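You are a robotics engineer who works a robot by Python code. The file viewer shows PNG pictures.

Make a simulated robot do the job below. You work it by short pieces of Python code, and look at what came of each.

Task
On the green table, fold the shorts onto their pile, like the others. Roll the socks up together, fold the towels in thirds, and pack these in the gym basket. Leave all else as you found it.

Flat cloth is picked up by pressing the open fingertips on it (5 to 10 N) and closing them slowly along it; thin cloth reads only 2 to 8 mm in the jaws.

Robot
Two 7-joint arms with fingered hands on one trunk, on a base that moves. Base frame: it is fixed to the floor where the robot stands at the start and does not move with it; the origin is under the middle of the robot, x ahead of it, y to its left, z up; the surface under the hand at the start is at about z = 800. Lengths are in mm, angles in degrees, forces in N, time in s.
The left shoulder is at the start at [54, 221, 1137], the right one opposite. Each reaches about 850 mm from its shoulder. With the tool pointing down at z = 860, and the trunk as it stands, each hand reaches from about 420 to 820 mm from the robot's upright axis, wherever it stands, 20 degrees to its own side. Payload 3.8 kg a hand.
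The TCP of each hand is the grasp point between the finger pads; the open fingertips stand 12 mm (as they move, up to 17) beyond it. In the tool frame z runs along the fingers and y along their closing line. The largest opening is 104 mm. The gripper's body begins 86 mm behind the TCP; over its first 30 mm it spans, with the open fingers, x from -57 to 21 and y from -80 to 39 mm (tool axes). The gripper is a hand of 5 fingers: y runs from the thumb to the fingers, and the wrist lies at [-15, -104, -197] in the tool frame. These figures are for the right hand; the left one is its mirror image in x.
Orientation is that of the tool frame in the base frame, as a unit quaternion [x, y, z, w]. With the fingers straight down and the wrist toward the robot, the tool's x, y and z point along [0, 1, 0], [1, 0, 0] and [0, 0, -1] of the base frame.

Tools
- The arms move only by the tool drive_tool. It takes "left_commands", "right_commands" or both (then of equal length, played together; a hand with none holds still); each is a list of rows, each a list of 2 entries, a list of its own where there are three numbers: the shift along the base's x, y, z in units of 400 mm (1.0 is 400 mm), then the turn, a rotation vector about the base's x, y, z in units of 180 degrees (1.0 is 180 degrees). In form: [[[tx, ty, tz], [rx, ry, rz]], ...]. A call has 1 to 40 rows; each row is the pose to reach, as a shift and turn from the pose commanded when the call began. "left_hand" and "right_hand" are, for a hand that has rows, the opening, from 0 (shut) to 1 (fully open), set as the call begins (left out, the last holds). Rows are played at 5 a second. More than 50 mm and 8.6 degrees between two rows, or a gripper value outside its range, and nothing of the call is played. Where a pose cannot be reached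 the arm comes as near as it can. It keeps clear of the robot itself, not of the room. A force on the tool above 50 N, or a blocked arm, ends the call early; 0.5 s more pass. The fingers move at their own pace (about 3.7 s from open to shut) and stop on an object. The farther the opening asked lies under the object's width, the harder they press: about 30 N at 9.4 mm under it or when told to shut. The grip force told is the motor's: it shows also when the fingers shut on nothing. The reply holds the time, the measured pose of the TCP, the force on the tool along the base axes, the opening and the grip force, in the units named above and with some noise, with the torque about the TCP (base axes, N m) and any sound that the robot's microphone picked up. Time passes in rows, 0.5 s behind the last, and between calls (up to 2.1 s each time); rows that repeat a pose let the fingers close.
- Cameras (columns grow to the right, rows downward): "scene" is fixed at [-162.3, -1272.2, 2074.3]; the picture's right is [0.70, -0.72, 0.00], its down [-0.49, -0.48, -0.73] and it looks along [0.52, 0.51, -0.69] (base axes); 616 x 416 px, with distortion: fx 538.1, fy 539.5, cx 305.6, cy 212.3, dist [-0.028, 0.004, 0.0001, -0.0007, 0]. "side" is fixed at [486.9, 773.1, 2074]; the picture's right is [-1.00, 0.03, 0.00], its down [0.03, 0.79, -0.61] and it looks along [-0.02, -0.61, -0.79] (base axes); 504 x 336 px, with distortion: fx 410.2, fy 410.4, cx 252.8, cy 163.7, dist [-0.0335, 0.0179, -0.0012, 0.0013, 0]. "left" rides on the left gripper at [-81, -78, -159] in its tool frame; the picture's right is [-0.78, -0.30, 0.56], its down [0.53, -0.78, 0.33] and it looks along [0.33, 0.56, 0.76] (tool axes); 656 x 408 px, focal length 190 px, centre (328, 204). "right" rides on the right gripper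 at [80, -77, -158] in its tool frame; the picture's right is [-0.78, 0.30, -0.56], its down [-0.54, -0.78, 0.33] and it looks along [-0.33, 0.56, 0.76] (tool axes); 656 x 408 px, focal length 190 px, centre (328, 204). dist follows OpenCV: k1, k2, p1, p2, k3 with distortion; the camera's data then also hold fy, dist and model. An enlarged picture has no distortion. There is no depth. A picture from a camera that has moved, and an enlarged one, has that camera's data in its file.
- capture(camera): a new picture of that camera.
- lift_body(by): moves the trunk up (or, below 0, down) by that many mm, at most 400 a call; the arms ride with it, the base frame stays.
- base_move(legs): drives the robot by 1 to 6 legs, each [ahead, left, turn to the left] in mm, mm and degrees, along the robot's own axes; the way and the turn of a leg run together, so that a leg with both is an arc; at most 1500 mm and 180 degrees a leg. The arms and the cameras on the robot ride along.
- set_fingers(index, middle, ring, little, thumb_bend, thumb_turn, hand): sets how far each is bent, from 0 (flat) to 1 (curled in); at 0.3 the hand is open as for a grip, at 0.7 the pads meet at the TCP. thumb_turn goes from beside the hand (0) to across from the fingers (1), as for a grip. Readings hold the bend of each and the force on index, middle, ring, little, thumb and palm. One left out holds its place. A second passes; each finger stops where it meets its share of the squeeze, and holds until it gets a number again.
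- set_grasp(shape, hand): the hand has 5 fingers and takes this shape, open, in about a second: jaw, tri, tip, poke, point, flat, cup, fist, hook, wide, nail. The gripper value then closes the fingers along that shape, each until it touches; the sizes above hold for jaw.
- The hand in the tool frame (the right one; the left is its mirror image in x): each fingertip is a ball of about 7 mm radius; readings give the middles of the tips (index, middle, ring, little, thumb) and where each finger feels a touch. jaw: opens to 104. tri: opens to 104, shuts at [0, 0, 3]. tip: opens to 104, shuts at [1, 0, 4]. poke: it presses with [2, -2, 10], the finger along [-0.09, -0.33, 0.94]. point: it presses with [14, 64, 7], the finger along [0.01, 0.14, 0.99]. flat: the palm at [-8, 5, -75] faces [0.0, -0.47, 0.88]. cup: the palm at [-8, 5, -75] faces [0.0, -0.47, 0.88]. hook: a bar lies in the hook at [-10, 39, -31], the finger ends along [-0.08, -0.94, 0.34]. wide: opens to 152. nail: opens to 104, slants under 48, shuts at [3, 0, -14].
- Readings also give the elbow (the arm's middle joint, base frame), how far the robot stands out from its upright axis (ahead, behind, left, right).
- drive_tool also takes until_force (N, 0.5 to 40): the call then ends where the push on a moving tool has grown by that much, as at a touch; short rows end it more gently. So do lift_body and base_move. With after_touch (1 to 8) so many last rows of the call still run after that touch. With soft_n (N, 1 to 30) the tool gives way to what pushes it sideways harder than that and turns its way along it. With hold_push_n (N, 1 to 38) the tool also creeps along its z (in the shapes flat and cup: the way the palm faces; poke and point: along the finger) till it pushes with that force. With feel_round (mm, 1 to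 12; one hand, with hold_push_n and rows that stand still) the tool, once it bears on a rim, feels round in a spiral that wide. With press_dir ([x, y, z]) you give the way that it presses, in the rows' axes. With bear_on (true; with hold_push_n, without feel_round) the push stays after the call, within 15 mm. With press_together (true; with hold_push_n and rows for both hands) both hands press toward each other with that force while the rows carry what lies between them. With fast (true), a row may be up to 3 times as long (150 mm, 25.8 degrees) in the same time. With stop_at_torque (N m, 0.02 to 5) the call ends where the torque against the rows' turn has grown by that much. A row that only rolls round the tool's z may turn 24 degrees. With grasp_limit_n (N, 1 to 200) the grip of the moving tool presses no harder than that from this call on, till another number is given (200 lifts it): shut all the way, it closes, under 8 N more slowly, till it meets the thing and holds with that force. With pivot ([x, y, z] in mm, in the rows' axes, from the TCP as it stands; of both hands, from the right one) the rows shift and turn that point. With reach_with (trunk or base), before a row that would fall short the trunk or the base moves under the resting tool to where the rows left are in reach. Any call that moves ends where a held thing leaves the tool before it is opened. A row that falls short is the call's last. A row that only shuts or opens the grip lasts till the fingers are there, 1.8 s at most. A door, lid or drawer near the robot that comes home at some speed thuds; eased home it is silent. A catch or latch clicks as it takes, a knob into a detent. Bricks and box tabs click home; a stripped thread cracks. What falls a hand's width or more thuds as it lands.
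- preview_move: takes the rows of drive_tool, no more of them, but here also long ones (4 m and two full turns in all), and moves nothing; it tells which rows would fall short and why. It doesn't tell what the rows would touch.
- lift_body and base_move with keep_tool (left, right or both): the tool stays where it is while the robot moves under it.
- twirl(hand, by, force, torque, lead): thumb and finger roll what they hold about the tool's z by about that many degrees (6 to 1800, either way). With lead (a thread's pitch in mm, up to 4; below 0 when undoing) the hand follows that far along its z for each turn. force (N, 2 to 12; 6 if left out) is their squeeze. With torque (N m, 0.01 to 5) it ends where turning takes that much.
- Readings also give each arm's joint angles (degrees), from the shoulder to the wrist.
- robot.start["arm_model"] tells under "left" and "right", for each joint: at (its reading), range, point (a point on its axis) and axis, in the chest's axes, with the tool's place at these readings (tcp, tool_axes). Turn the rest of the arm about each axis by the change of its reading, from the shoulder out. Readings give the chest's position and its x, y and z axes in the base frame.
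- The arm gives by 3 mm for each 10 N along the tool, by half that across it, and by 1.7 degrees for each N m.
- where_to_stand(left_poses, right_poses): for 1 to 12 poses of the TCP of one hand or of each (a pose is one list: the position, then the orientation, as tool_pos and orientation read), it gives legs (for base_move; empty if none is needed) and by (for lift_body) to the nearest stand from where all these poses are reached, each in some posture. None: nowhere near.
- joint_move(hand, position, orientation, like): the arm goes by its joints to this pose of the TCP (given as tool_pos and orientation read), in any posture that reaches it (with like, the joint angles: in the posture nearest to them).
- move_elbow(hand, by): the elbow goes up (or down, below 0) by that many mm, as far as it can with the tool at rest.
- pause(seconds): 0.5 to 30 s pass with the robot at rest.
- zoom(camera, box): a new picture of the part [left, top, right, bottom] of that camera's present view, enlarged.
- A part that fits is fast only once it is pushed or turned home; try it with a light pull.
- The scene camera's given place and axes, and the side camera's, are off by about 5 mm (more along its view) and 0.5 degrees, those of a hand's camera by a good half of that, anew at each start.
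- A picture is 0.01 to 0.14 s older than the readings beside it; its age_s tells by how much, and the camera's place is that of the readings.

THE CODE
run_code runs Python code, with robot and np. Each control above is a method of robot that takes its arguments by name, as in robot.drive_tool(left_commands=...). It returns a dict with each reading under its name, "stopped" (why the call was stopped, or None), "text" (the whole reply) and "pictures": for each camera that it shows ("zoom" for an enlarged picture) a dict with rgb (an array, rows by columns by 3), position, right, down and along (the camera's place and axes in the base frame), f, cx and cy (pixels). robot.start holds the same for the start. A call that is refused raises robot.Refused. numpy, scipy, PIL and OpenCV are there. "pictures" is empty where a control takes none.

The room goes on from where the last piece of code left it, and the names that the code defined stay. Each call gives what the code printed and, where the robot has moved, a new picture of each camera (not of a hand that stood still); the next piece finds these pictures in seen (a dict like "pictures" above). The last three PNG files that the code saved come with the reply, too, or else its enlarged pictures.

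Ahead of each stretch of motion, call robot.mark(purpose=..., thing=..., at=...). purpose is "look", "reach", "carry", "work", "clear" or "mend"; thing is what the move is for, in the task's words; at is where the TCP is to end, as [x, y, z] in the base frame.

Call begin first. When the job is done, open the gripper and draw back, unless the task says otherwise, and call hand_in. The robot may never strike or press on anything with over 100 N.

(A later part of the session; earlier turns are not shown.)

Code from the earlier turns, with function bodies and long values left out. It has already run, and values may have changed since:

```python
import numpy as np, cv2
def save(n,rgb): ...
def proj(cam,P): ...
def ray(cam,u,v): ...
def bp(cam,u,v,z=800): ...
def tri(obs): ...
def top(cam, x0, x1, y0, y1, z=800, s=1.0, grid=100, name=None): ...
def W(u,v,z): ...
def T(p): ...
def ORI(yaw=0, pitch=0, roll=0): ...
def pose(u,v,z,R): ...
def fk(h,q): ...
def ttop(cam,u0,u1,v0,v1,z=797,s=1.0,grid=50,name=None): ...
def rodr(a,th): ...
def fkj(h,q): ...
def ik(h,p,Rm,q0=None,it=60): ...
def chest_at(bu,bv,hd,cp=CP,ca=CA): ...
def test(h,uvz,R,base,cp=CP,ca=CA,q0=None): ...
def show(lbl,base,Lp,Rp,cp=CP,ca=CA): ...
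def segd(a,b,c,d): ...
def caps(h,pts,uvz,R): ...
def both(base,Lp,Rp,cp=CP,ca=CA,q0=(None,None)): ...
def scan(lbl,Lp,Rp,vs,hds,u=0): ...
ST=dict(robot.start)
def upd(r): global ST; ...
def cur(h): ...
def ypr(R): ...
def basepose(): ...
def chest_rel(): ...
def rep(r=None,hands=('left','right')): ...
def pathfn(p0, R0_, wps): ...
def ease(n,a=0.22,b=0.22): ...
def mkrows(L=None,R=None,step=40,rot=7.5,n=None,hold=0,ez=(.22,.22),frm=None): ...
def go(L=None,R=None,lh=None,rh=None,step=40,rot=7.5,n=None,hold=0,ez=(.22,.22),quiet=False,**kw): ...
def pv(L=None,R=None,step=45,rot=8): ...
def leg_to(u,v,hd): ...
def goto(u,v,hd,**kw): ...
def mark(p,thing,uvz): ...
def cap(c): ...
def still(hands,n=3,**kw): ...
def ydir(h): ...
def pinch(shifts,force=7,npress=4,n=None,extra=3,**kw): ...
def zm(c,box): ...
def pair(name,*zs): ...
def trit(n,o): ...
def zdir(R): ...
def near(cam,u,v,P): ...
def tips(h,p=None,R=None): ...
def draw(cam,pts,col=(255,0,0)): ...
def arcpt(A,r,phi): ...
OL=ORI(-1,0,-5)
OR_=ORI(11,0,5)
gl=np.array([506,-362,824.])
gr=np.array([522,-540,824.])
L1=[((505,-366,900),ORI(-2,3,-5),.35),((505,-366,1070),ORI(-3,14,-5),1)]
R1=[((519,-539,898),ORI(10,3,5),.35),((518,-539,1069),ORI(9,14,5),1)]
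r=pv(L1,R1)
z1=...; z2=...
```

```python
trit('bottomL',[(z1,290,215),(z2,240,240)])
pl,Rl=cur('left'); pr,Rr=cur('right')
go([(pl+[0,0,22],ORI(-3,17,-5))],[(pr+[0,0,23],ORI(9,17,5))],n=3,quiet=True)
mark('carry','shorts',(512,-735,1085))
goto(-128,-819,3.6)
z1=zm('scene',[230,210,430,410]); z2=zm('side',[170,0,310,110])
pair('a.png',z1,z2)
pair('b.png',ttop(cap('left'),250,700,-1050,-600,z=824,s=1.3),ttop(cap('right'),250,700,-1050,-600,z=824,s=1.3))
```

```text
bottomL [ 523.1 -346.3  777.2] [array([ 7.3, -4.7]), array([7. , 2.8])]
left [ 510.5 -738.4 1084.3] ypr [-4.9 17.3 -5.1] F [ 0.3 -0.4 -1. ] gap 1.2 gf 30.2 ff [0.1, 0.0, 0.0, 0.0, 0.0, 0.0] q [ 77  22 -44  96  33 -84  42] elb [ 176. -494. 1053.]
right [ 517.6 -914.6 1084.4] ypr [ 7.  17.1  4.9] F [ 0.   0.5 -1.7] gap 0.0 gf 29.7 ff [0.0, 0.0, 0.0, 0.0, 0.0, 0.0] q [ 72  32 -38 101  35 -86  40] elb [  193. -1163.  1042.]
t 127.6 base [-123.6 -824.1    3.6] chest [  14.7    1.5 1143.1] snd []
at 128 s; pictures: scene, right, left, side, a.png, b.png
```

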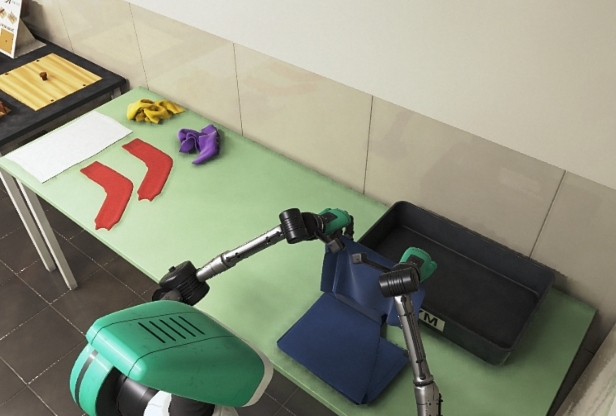

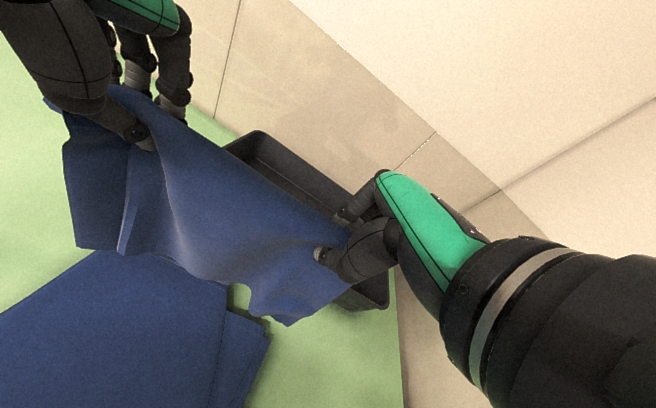

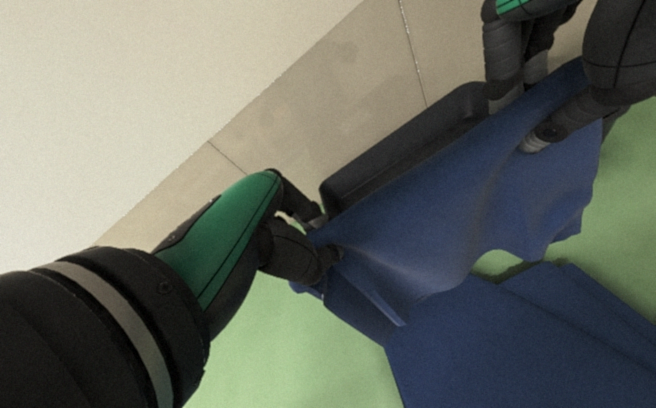

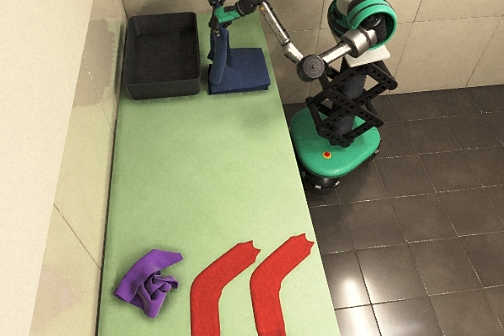

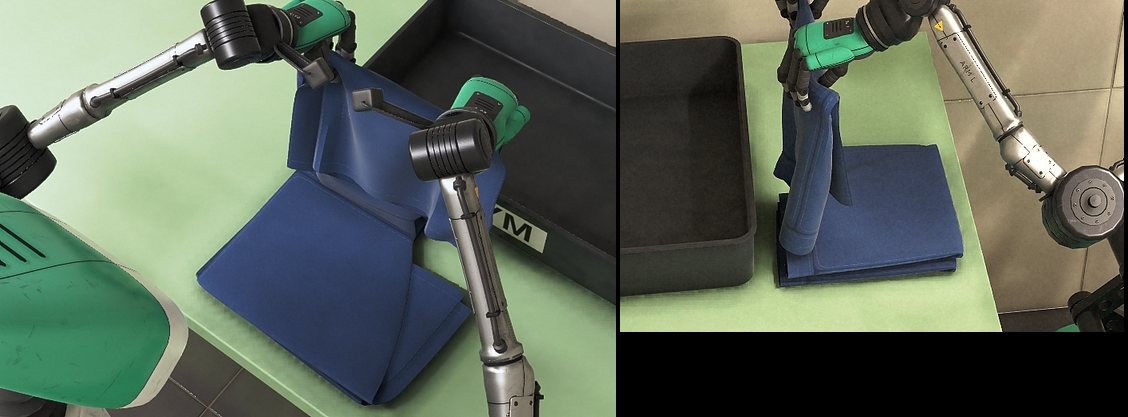

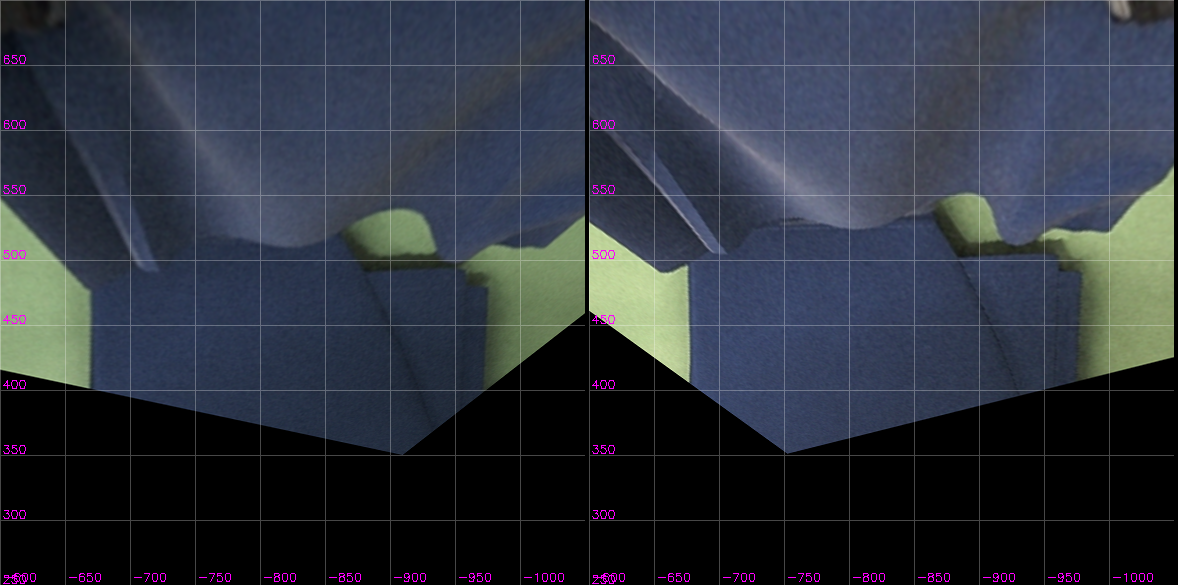

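```python
trit('hem',[(z1,287,167),(z2,230,205)])
def lay(u,z,p): return (((u,-734,z),ORI(-5,p,-5)),((u+5,-910,z),ORI(6,p,5)))
ws=[lay(548,1062,20),lay(500,985,30),lay(420,912,42),lay(338,846,50)]
L1=[w[0] for w in ws]; R1=[w[1] for w in ws]
r=pv(L1,R1); print([both(basepose(),*w) for w in ws])
if 'every row' in r['text']:
    mark('carry','shorts',(338,-734,846))
    go(L1[:2],R1[:2],step=16,ez=(.2,0.1))
    z1=zm('scene',[230,210,430,410]); z2=zm('side',[170,0,310,110])
    pair('a.png',z1,z2)
```

```text
hem [ 459.6 -707.6  912.5] [array([ 2.1, -1.6]), array([2.1, 1.1])]
preview 11 rows: every row is in reach
left fingertips at the last pose, as now bent (base frame): [[412.0, -708.0, 846.0], [409.0, -689.0, 848.0], [403.0, -674.0, 843.0], [397.0, -658.0, 852.0], [399.0, -703.0, 835.0]]
right fingertips at the last pose, as now bent (base frame): [[427.0, -869.0, 844.0], [429.0, -885.0, 841.0], [431.0, -902.0, 843.0], [453.0, -917.0, 880.0], [415.0, -874.0, 830.0]]
[(43, 44, 13), (35, 30, 12), (20, 16, 10), (18, 14, 8)]
left [ 499.7 -735.2  985.2] ypr [-5.  29.5 -5. ] F [ 0.  -0.8 -0.6] gap 0.8 gf 30.1 ff [0.1, 0.0, 0.1, 0.1, 0.0, 0.1] q [ 58  30 -49 109  12 -67  52] elb [ 119. -458.  980.]
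right [ 504.  -911.1  985.4] ypr [ 6.1 29.7  5. ] F [ 0.   0.1 -1.2] gap 0.0 gf 30.1 ff [0.0, 0.1, 0.1, 0.0, 0.0, 0.0] q [ 52  39 -41 115  13 -68  53] elb [  133. -1197.   976.]
t 132.4 base [-123.6 -824.     3.6] chest [  14.2    0.3 1142.7] snd []
at 132 s; pictures: scene, right, left, side, a.png
```

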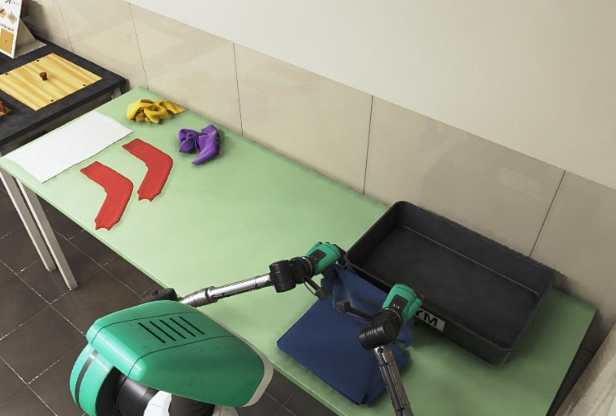

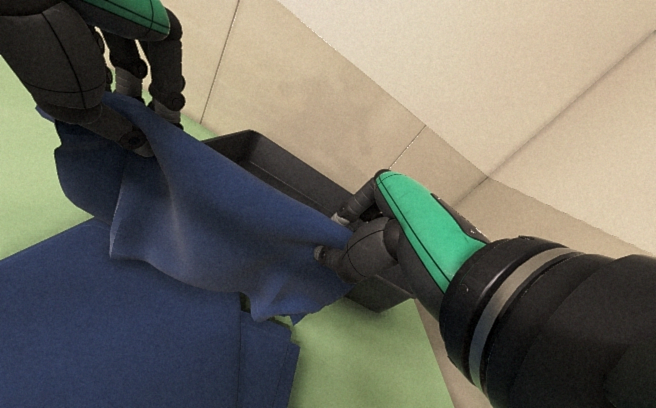

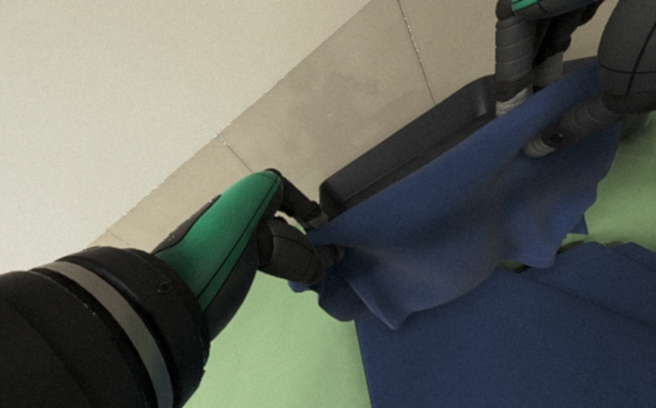

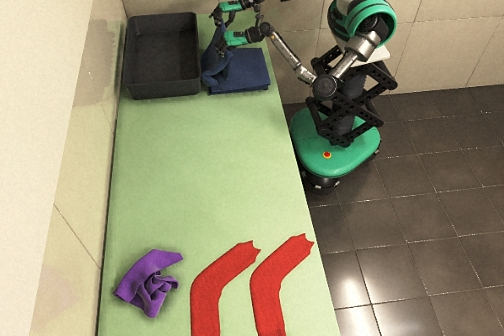

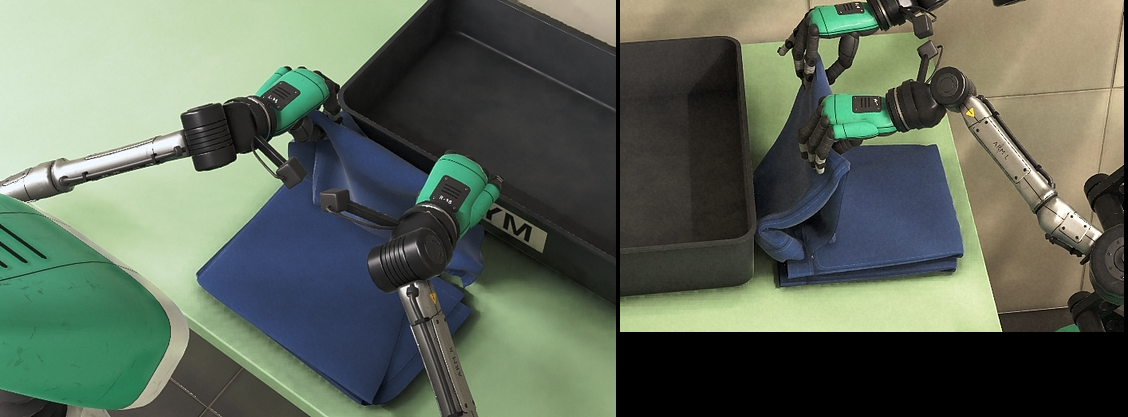

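```python
ws=[lay(425,935,40),lay(345,880,48)]
go([w[0] for w in ws],[w[1] for w in ws],step=16,ez=(.1,0.2))
z1=zm('scene',[260,250,430,410]); z2=zm('side',[185,20,295,105])
pair('a.png',z1,z2)
```

```text
left [ 345.1 -735.   880.1] ypr [-5.1 48.1 -4.9] F [ 0.5 -1.4 -0.4] gap 0.4 gf 29.7 ff [0.0, 0.0, 0.0, 0.0, 0.0, 0.1] q [ 21  44 -58 131 -47 -59  84] elb [ -31. -410.  920.]
right [ 350.2 -909.8  879.2] ypr [ 6.1 48.3  5.3] F [-0.3 -0.1 -1.2] gap 0.0 gf 30.1 ff [0.0, 0.0, 0.1, 0.0, 0.0, 0.0] q [ 12  49 -49 135 -49 -60  88] elb [  -13. -1246.   932.]
t 135.9 base [-123.6 -824.     3.6] chest [  14.3    0.2 1143.1] snd []
at 136 s; pictures: scene, right, left, side, a.png
```

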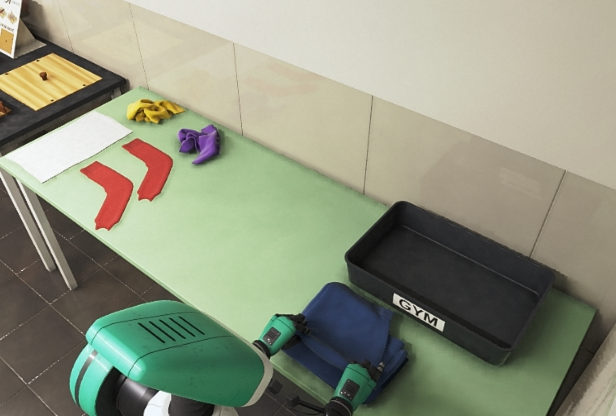

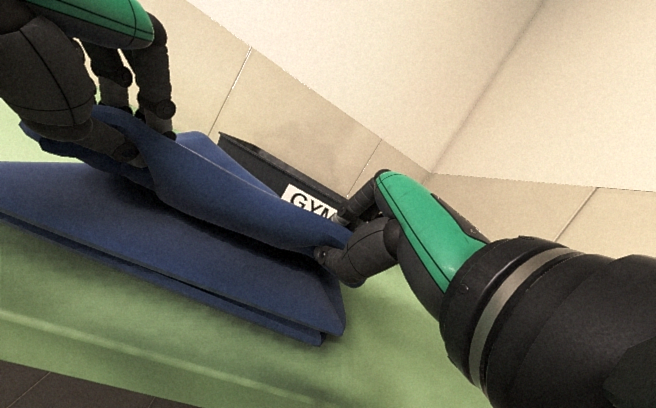

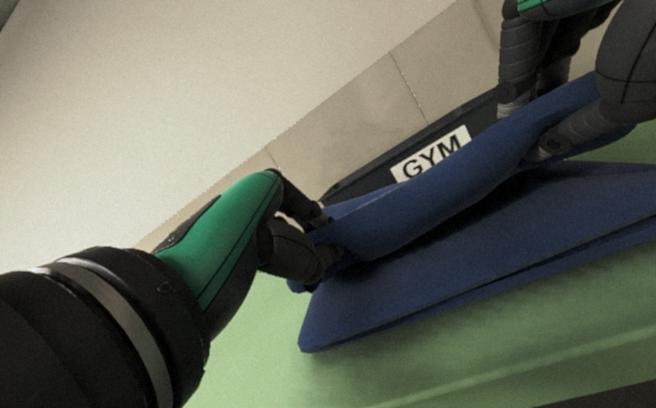

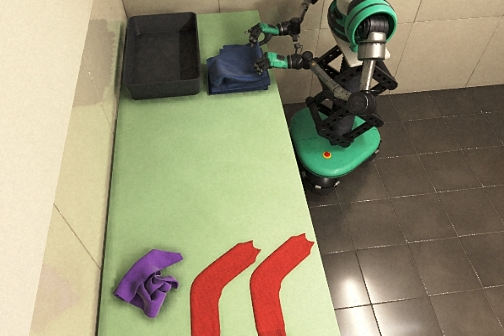

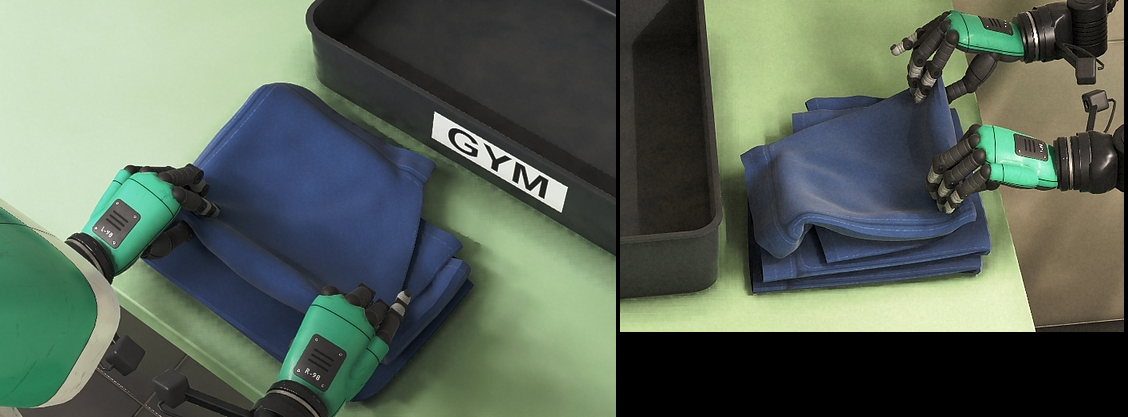

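```python
ws=[lay(328,862,51),lay(326,846,53)]
r=go([w[0] for w in ws],[w[1] for w in ws],step=8,ez=(.1,0.2))
z1=zm('scene',[260,260,430,416]); z2=zm('side',[195,30,285,100])
pair('a.png',z1,z2)
pair('b.png',ttop(z1,230,630,-1020,-620,z=835,s=1.5),ttop(z2,230,630,-1020,-620,z=835,s=1.5))
```

```text
left [ 324.6 -734.4  849.8] ypr [-4.8 53.6 -5. ] F [ 0.1 -2.   7. ] gap 0.4 gf 29.7 ff [0.0, 0.0, 0.0, 0.0, 0.2, 0.0] q [ 15  44 -60 126 -65 -58  97] elb [ -55. -414.  913.]
right [ 329.9 -909.7  851.1] ypr [ 5.7 53.3  4.8] F [-1.2 -0.6  7.5] gap 0.0 gf 29.8 ff [0.0, 0.0, 0.0, 0.1, 5.0, 0.0] q [  6  48 -52 130 -67 -60  98] elb [  -34. -1241.   924.]
t 137.9 base [-123.7 -824.     3.6] chest [  12.4    0.4 1143.6] snd []
at 138 s; pictures: scene, right, left, side, a.png, b.png
```

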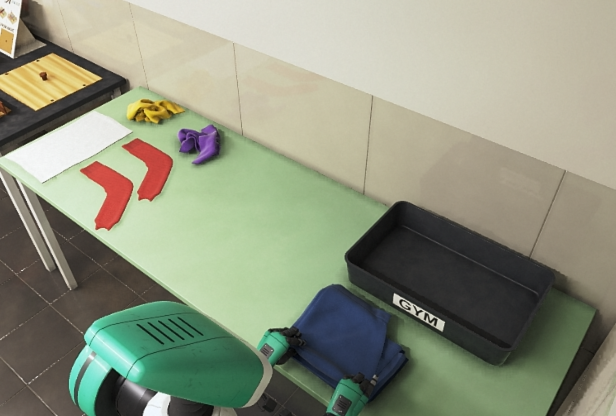

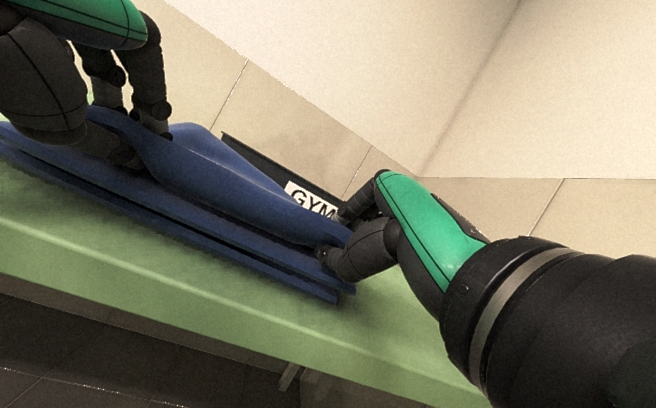

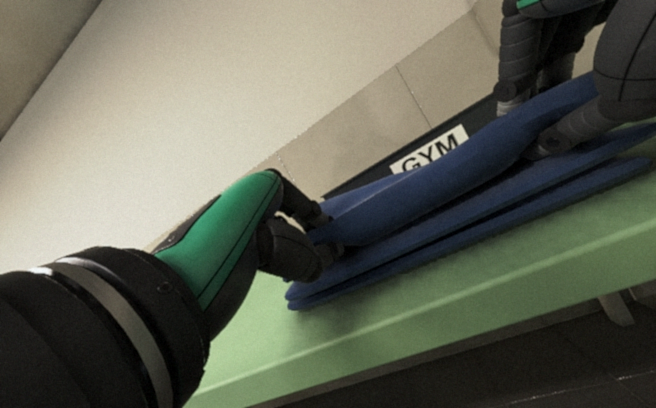

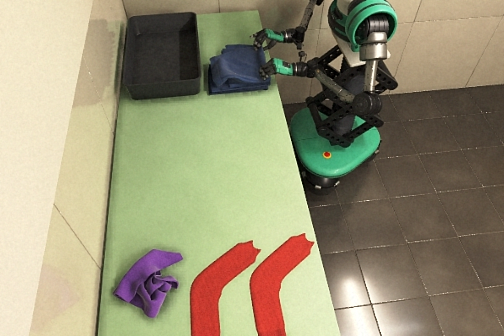

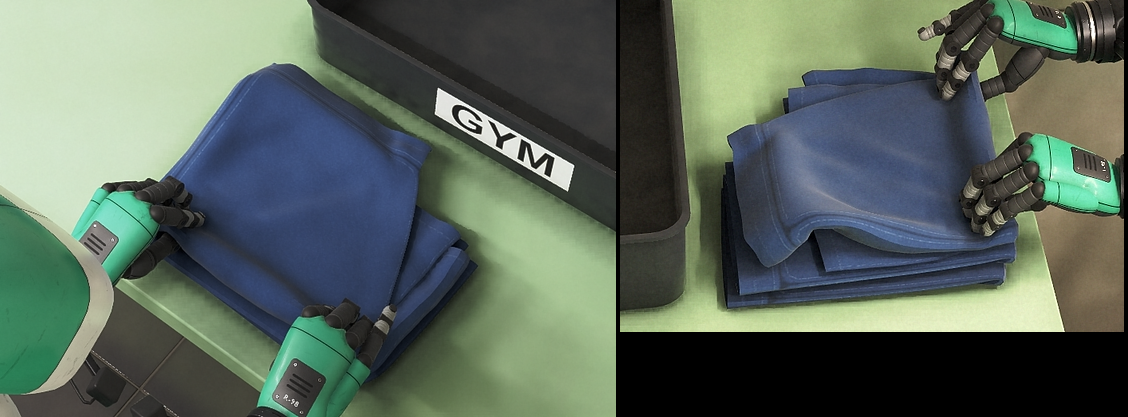

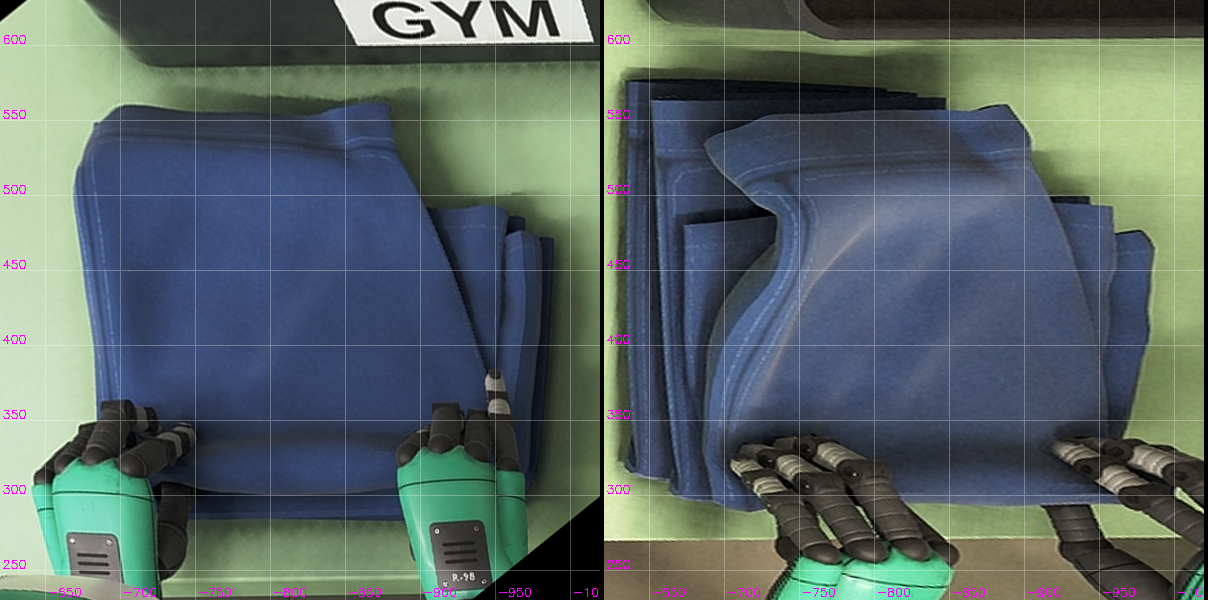

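```python
mark('clear','shorts',(270,-734,865))
def lay2(u,z,p,s): l,r=lay(u,z,p); return (l+(s,),r+(s,))
ws=[lay2(326,863,53,.4),lay2(280,866,52,.75),lay2(272,900,42,1)]
r=pv([w[0][:2] for w in ws],[w[1][:2] for w in ws])
if 'every row' in r['text']:
    go([w[0] for w in ws],[w[1] for w in ws],lh=0.27,rh=0.27,n=12,ez=(0,0.15))
    z1=zm('scene',[260,260,430,416]); z2=zm('side',[195,30,285,100])
    pair('a.png',z1,z2)
    pair('b.png',ttop(z1,230,630,-1020,-620,z=835,s=1.5),ttop(z2,230,630,-1020,-620,z=835,s=1.5))
```

```text
preview 3 rows: left hand would fall short: row 3 (row 3: joint 4 at its end (1 is at the shoulder); short by 7.0 mm and 2.0 degrees; the last pose is in reach with the trunk moved by 50.0 mm; with reach_with the robot looks for a place from which the rows are in reach)
right hand would fall short: row 3 (row 3: joint 4 at its end (1 is at the shoulder); short by 18.0 mm and 4.0 degrees; the last pose is in reach with the trunk moved by 50.0 mm; with reach_with the robot looks for a place from which the rows are in reach)
left fingertips at the last pose, as now bent (base frame): [[349.0, -711.0, 897.0], [347.0, -693.0, 897.0], [340.0, -677.0, 893.0], [334.0, -661.0, 902.0], [334.0, -706.0, 887.0]]
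right fingertips at the last pose, as now bent (base frame): [[364.0, -874.0, 894.0], [367.0, -890.0, 891.0], [368.0, -907.0, 893.0], [394.0, -921.0, 926.0], [350.0, -880.0, 882.0]]
at 138 s; pictures: scene, side
```

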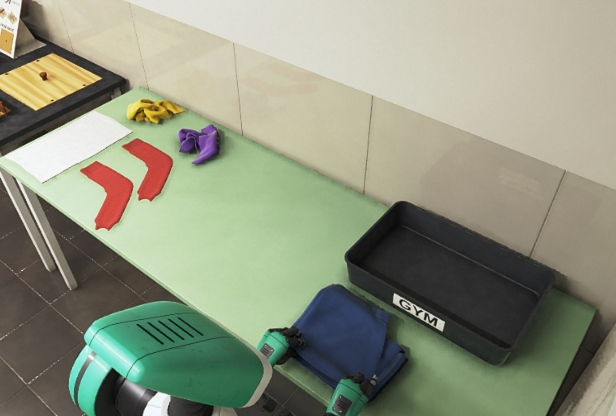

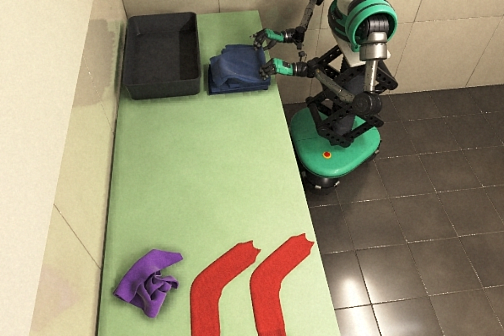

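```python
ws=[lay2(326,863,53,.5),lay2(282,864,53,1)]
r=pv([w[0][:2] for w in ws],[w[1][:2] for w in ws])
if 'every row' in r['text']:
    go([w[0] for w in ws],[w[1] for w in ws],lh=0.27,rh=0.27,n=10,ez=(0,0.15))
    z1=zm('scene',[260,260,430,416]); z2=zm('side',[195,30,285,100])
    pair('a.png',z1,z2)
    pair('b.png',ttop(z1,230,630,-1020,-620,z=835,s=1.5),ttop(z2,230,630,-1020,-620,z=835,s=1.5))
```

```text
preview 1 rows: every row is in reach
left fingertips at the last pose, as now bent (base frame): [[359.0, -710.0, 862.0], [356.0, -692.0, 862.0], [350.0, -676.0, 857.0], [342.0, -661.0, 865.0], [346.0, -705.0, 850.0]]
right fingertips at the last pose, as now bent (base frame): [[374.0, -873.0, 858.0], [377.0, -889.0, 855.0], [378.0, -906.0, 856.0], [397.0, -922.0, 894.0], [363.0, -878.0, 844.0]]
left [ 283.5 -732.9  859.3] ypr [-4.7 52.6 -5. ] F [ 0.3 -1.4  0.3] gap 28.8 gf 0.1 ff [0.0, 0.0, 0.1, 0.1, 0.0, 0.0] q [ 11  48 -62 134 -67 -62  95] elb [ -75. -400.  922.]
right [ 288.2 -910.5  859.9] ypr [ 6.3 52.7  5.1] F [-0.1  0.1 -0.6] gap 26.4 gf 0.0 ff [0.0, 0.0, 0.1, 0.0, 0.0, 0.0] q [  2  52 -54 136 -70 -64  98] elb [  -50. -1256.   937.]
t 142.1 base [-123.6 -824.     3.6] chest [  13.8    0.4 1142.8] snd []
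at 142 s; pictures: scene, right, left, side, a.png, b.png
```

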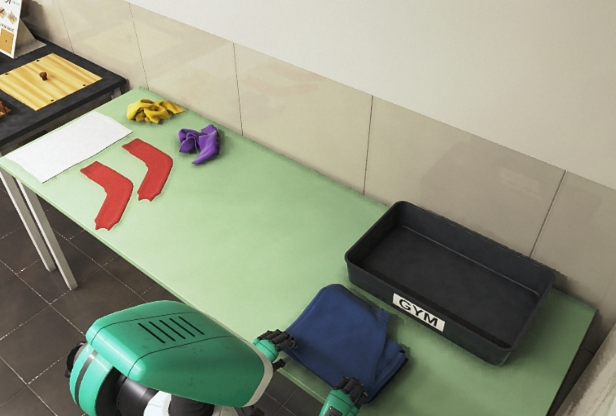

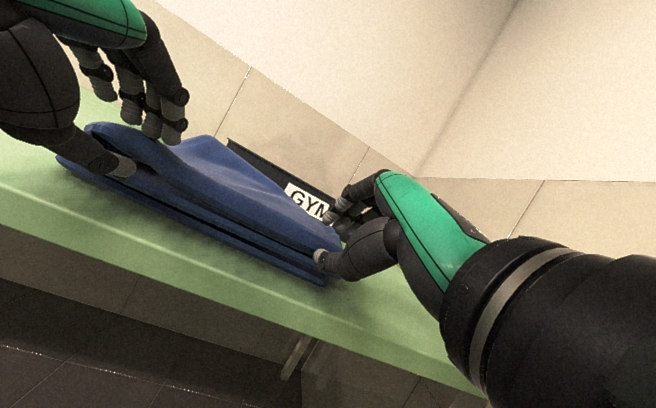

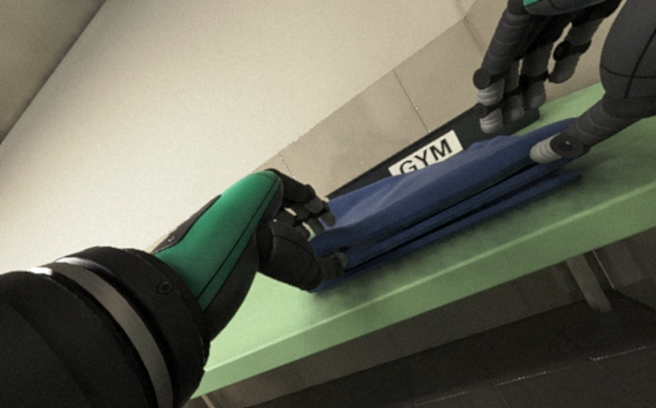

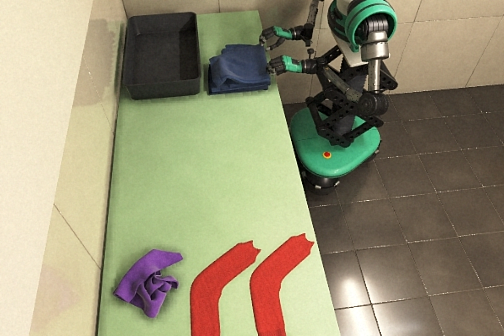

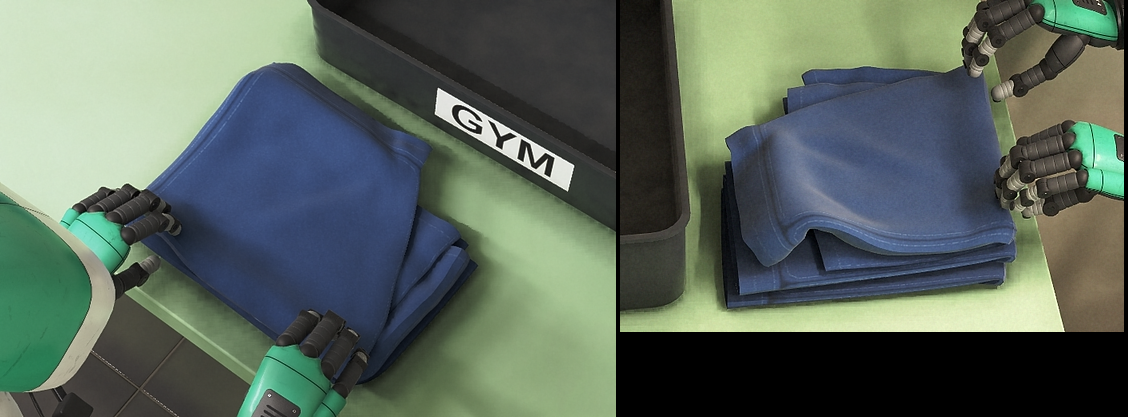

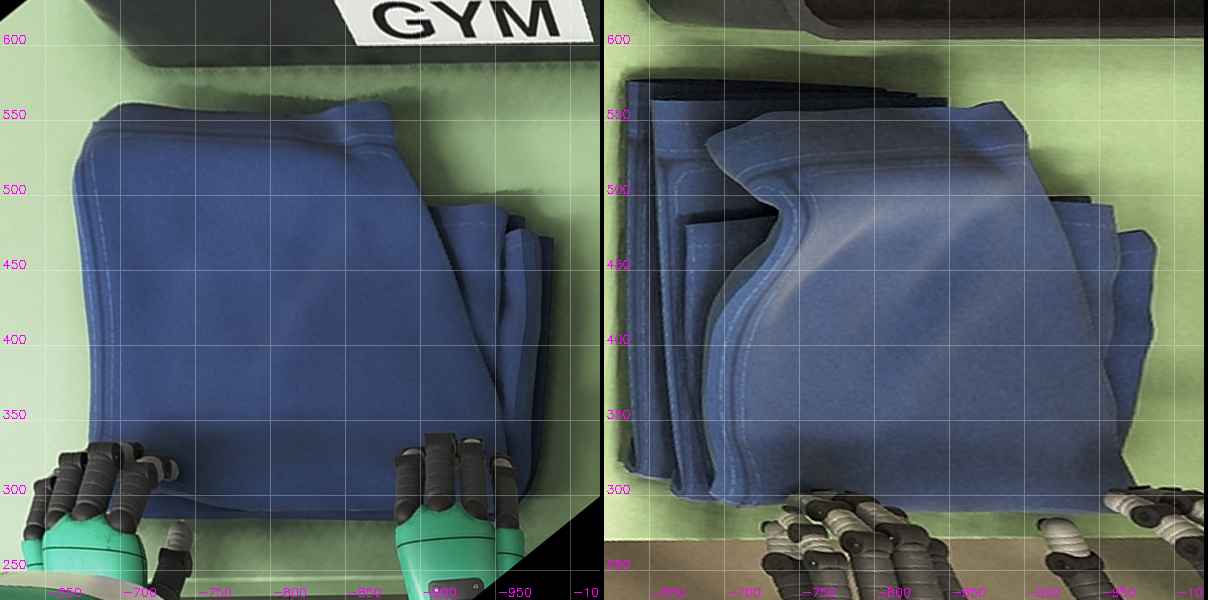

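```python
mark('work','shorts',(540,-706,850))
L1=[((286,-728,885),ORI(-5,52,-5),.14),((360,-720,925),ORI(-5,38,-3),.4),((490,-706,912),ORI(-5,24,0),.75),((512,-706,886),ORI(-5,22,0),1)]
R1=[((292,-918,885),ORI(6,52,5),.14),((350,-950,935),ORI(6,35,5),.5),((400,-990,970),ORI(6,20,3),1)]
r=pv([w[:2] for w in L1],[w[:2] for w in R1])
if 'every row' in r['text']:
    go(L1,R1,lh=0.1,step=32,quiet=True)
    go([((538,-706,850),ORI(-5,22,0),.8),((546,-706,848),ORI(-5,22,0),1)],None,step=8,until_force=6)
    z1=zm('scene',[260,260,430,416]); z2=zm('side',[195,30,285,100])
    pair('a.png',z1,z2)
```

```text
preview 9 rows: right hand would fall short: row 3, 4, 5, 6, 7, 8, 9 (row 3: joint 4 at its end (1 is at the shoulder); short by 12.0 mm and 3.0 degrees; another posture of the arm reaches the last pose; with reach_with the robot looks for a place from which the rows are in reach)
left fingertips at the last pose, as now bent (base frame): [[597.0, -661.0, 891.0], [597.0, -644.0, 891.0], [596.0, -627.0, 895.0], [593.0, -612.0, 906.0], [557.0, -655.0, 875.0]]
right fingertips at the last pose, as now bent (base frame): [[511.0, -938.0, 973.0], [515.0, -955.0, 973.0], [518.0, -972.0, 975.0], [517.0, -987.0, 988.0], [472.0, -952.0, 959.0]]
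at 142 s; pictures: scene, side
```

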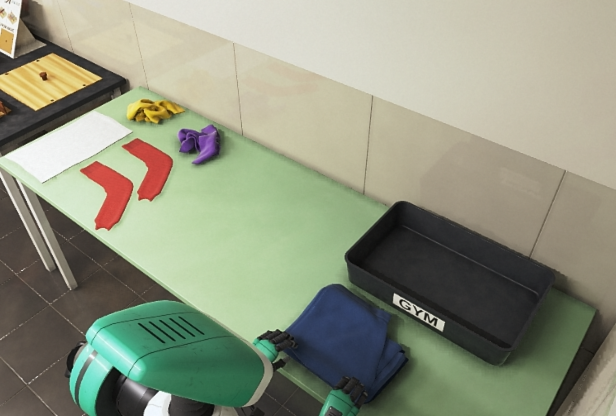

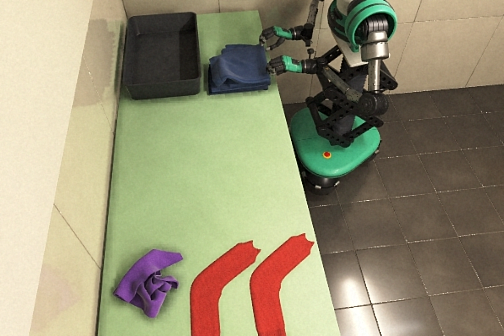

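```python
R1=[((294,-910,884),ORI(6,52,5),.14),((380,-915,915),ORI(6,40,5),.45),((500,-945,950),ORI(6,20,3),1)]
r=pv([w[:2] for w in L1],[w[:2] for w in R1])
if 'every row' in r['text']:
    go(L1,R1,lh=0.1,step=32,quiet=True)
    go([((538,-706,850),ORI(-5,22,0),.8),((546,-706,848),ORI(-5,22,0),1)],None,step=8,until_force=6)
    z1=zm('scene',[260,260,430,416]); z2=zm('side',[195,30,285,100])
    pair('a.png',z1,z2)
```

```text
preview 9 rows: every row is in reach
left fingertips at the last pose, as now bent (base frame): [[597.0, -661.0, 891.0], [597.0, -644.0, 891.0], [596.0, -627.0, 895.0], [593.0, -612.0, 906.0], [557.0, -655.0, 875.0]]
right fingertips at the last pose, as now bent (base frame): [[607.0, -884.0, 953.0], [610.0, -901.0, 953.0], [613.0, -918.0, 955.0], [612.0, -933.0, 968.0], [568.0, -897.0, 939.0]]
STOPPED: stopped in row 8 (left hand): the force on the tool changed by as much as was asked; the commanded pose now lies on the row's line, as far along as the tool got
left [ 531.9 -706.4  855.3] ypr [-5.3 21.7 -0.2] F [-0.6  0.1  2. ] gap 11.2 gf 0.1 ff [0.0, 0.1, 0.1, 0.1, 0.0, 0.0] q [ 53  28 -52  92  11 -55  47] elb [ 110. -471.  959.]
t 148.5 base [-123.6 -823.9    3.6] chest [  13.1    0.5 1143.2] snd []
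at 148 s; pictures: scene, right, left, side, a.png
```

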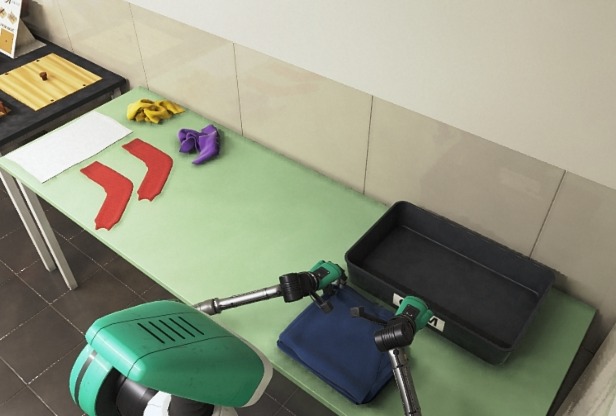

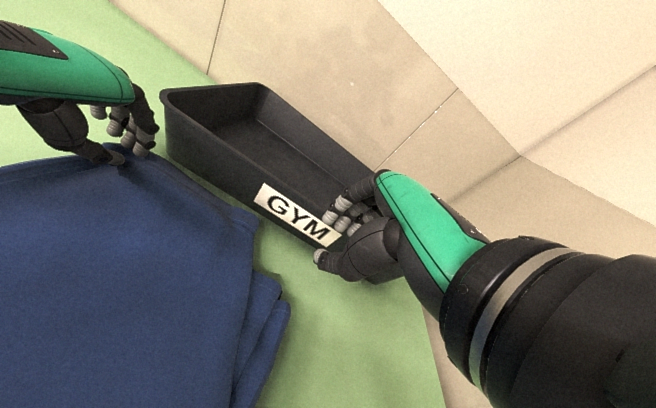

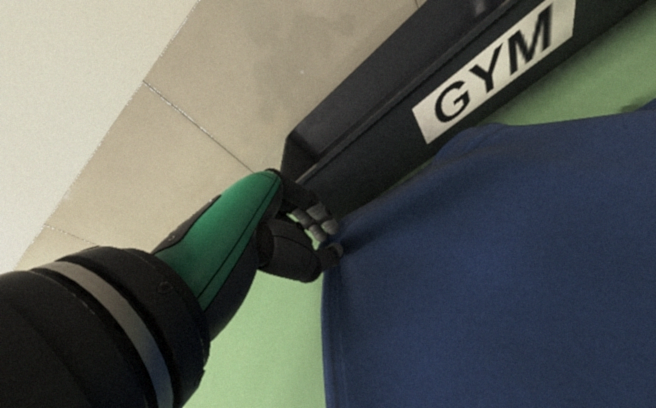

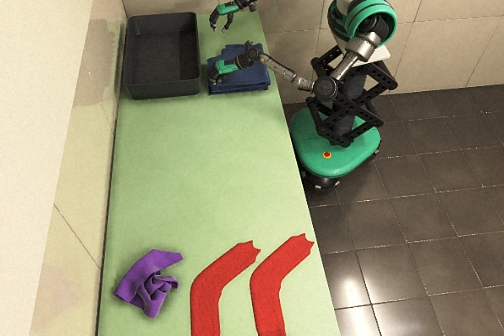

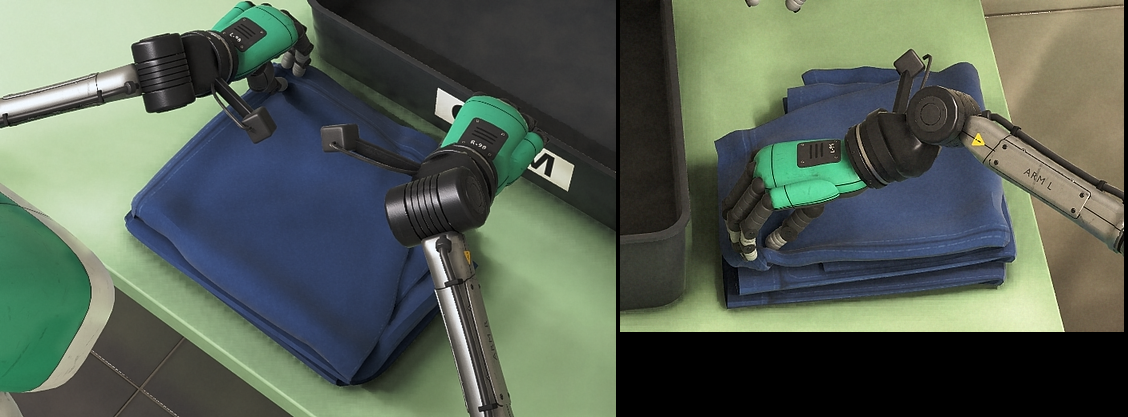

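```python
pair('a.png',zm('side',[200,66,242,96]),zm('right',[90,120,270,240]))
```

```text
at 148 s; pictures: a.png
```

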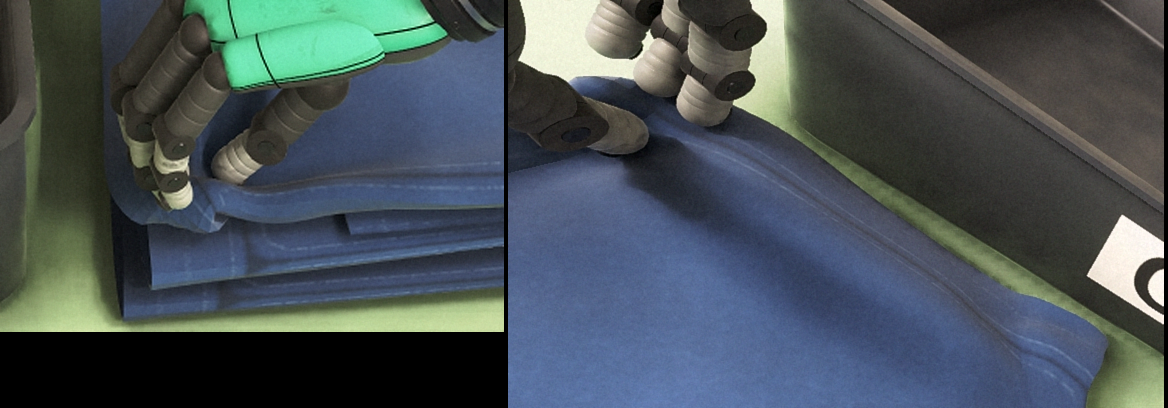

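```python
mark('clear','shorts',(470,-620,950))
go([((528,-704,885),ORI(-5,21,0),.3),((470,-620,950),ORI(-5,10,0),1)],None,lh=0.6,step=30,quiet=True)
z1=zm('scene',[260,260,430,416]); z2=zm('side',[195,30,285,100]); z3=zm('right',[60,120,320,330])
pair('a.png',z1,z2); pair('b.png',z3,zm('left',[330,90,656,380]))
```

```text
at 151 s; pictures: scene, left, side, a.png, b.png
```

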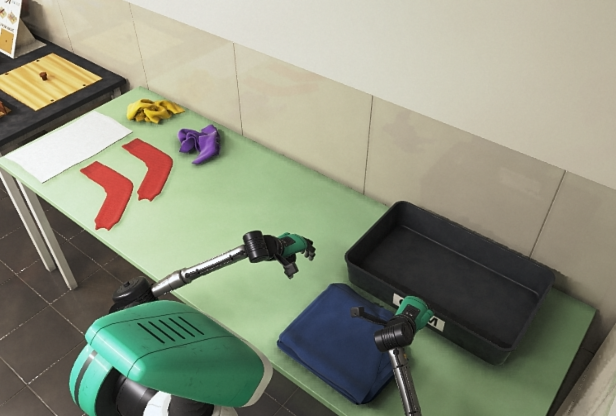

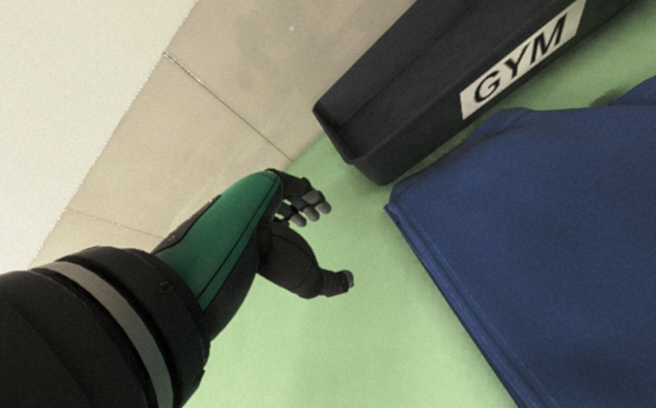

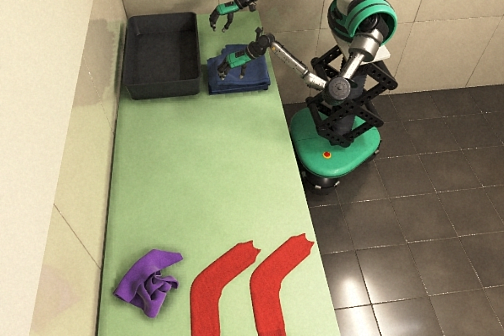

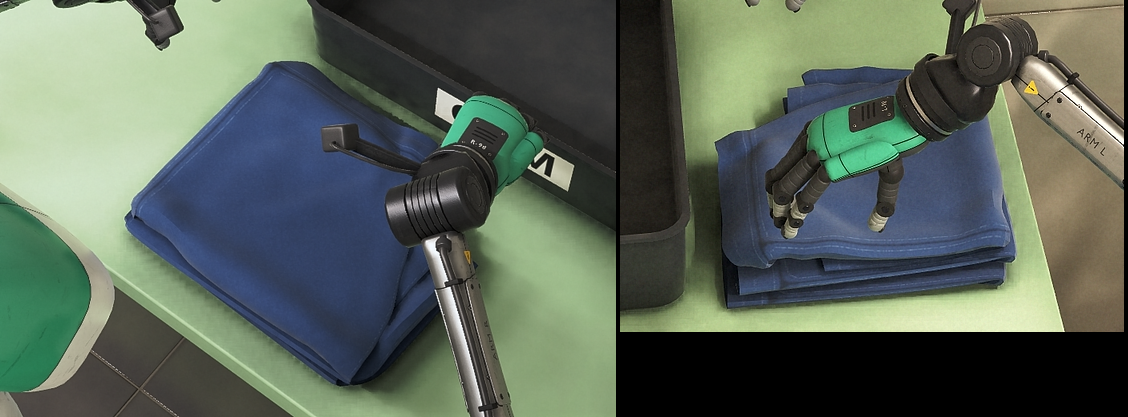

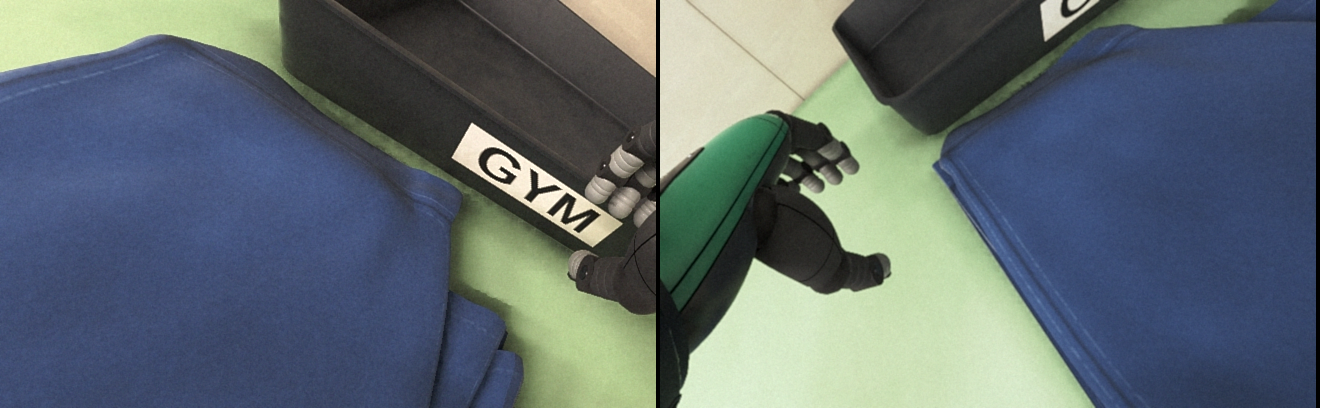

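```python
zs=zm('scene',[0,80,235,240]); zs2=zm('side',[90,220,330,336])
ttop(zs,230,1000,-50,780,z=800,s=1.2,name='a.png')
ttop(zs2,230,1000,-50,480,z=800,s=1.2,name='b.png');
```

```text
at 151 s; pictures: a.png, b.png
```

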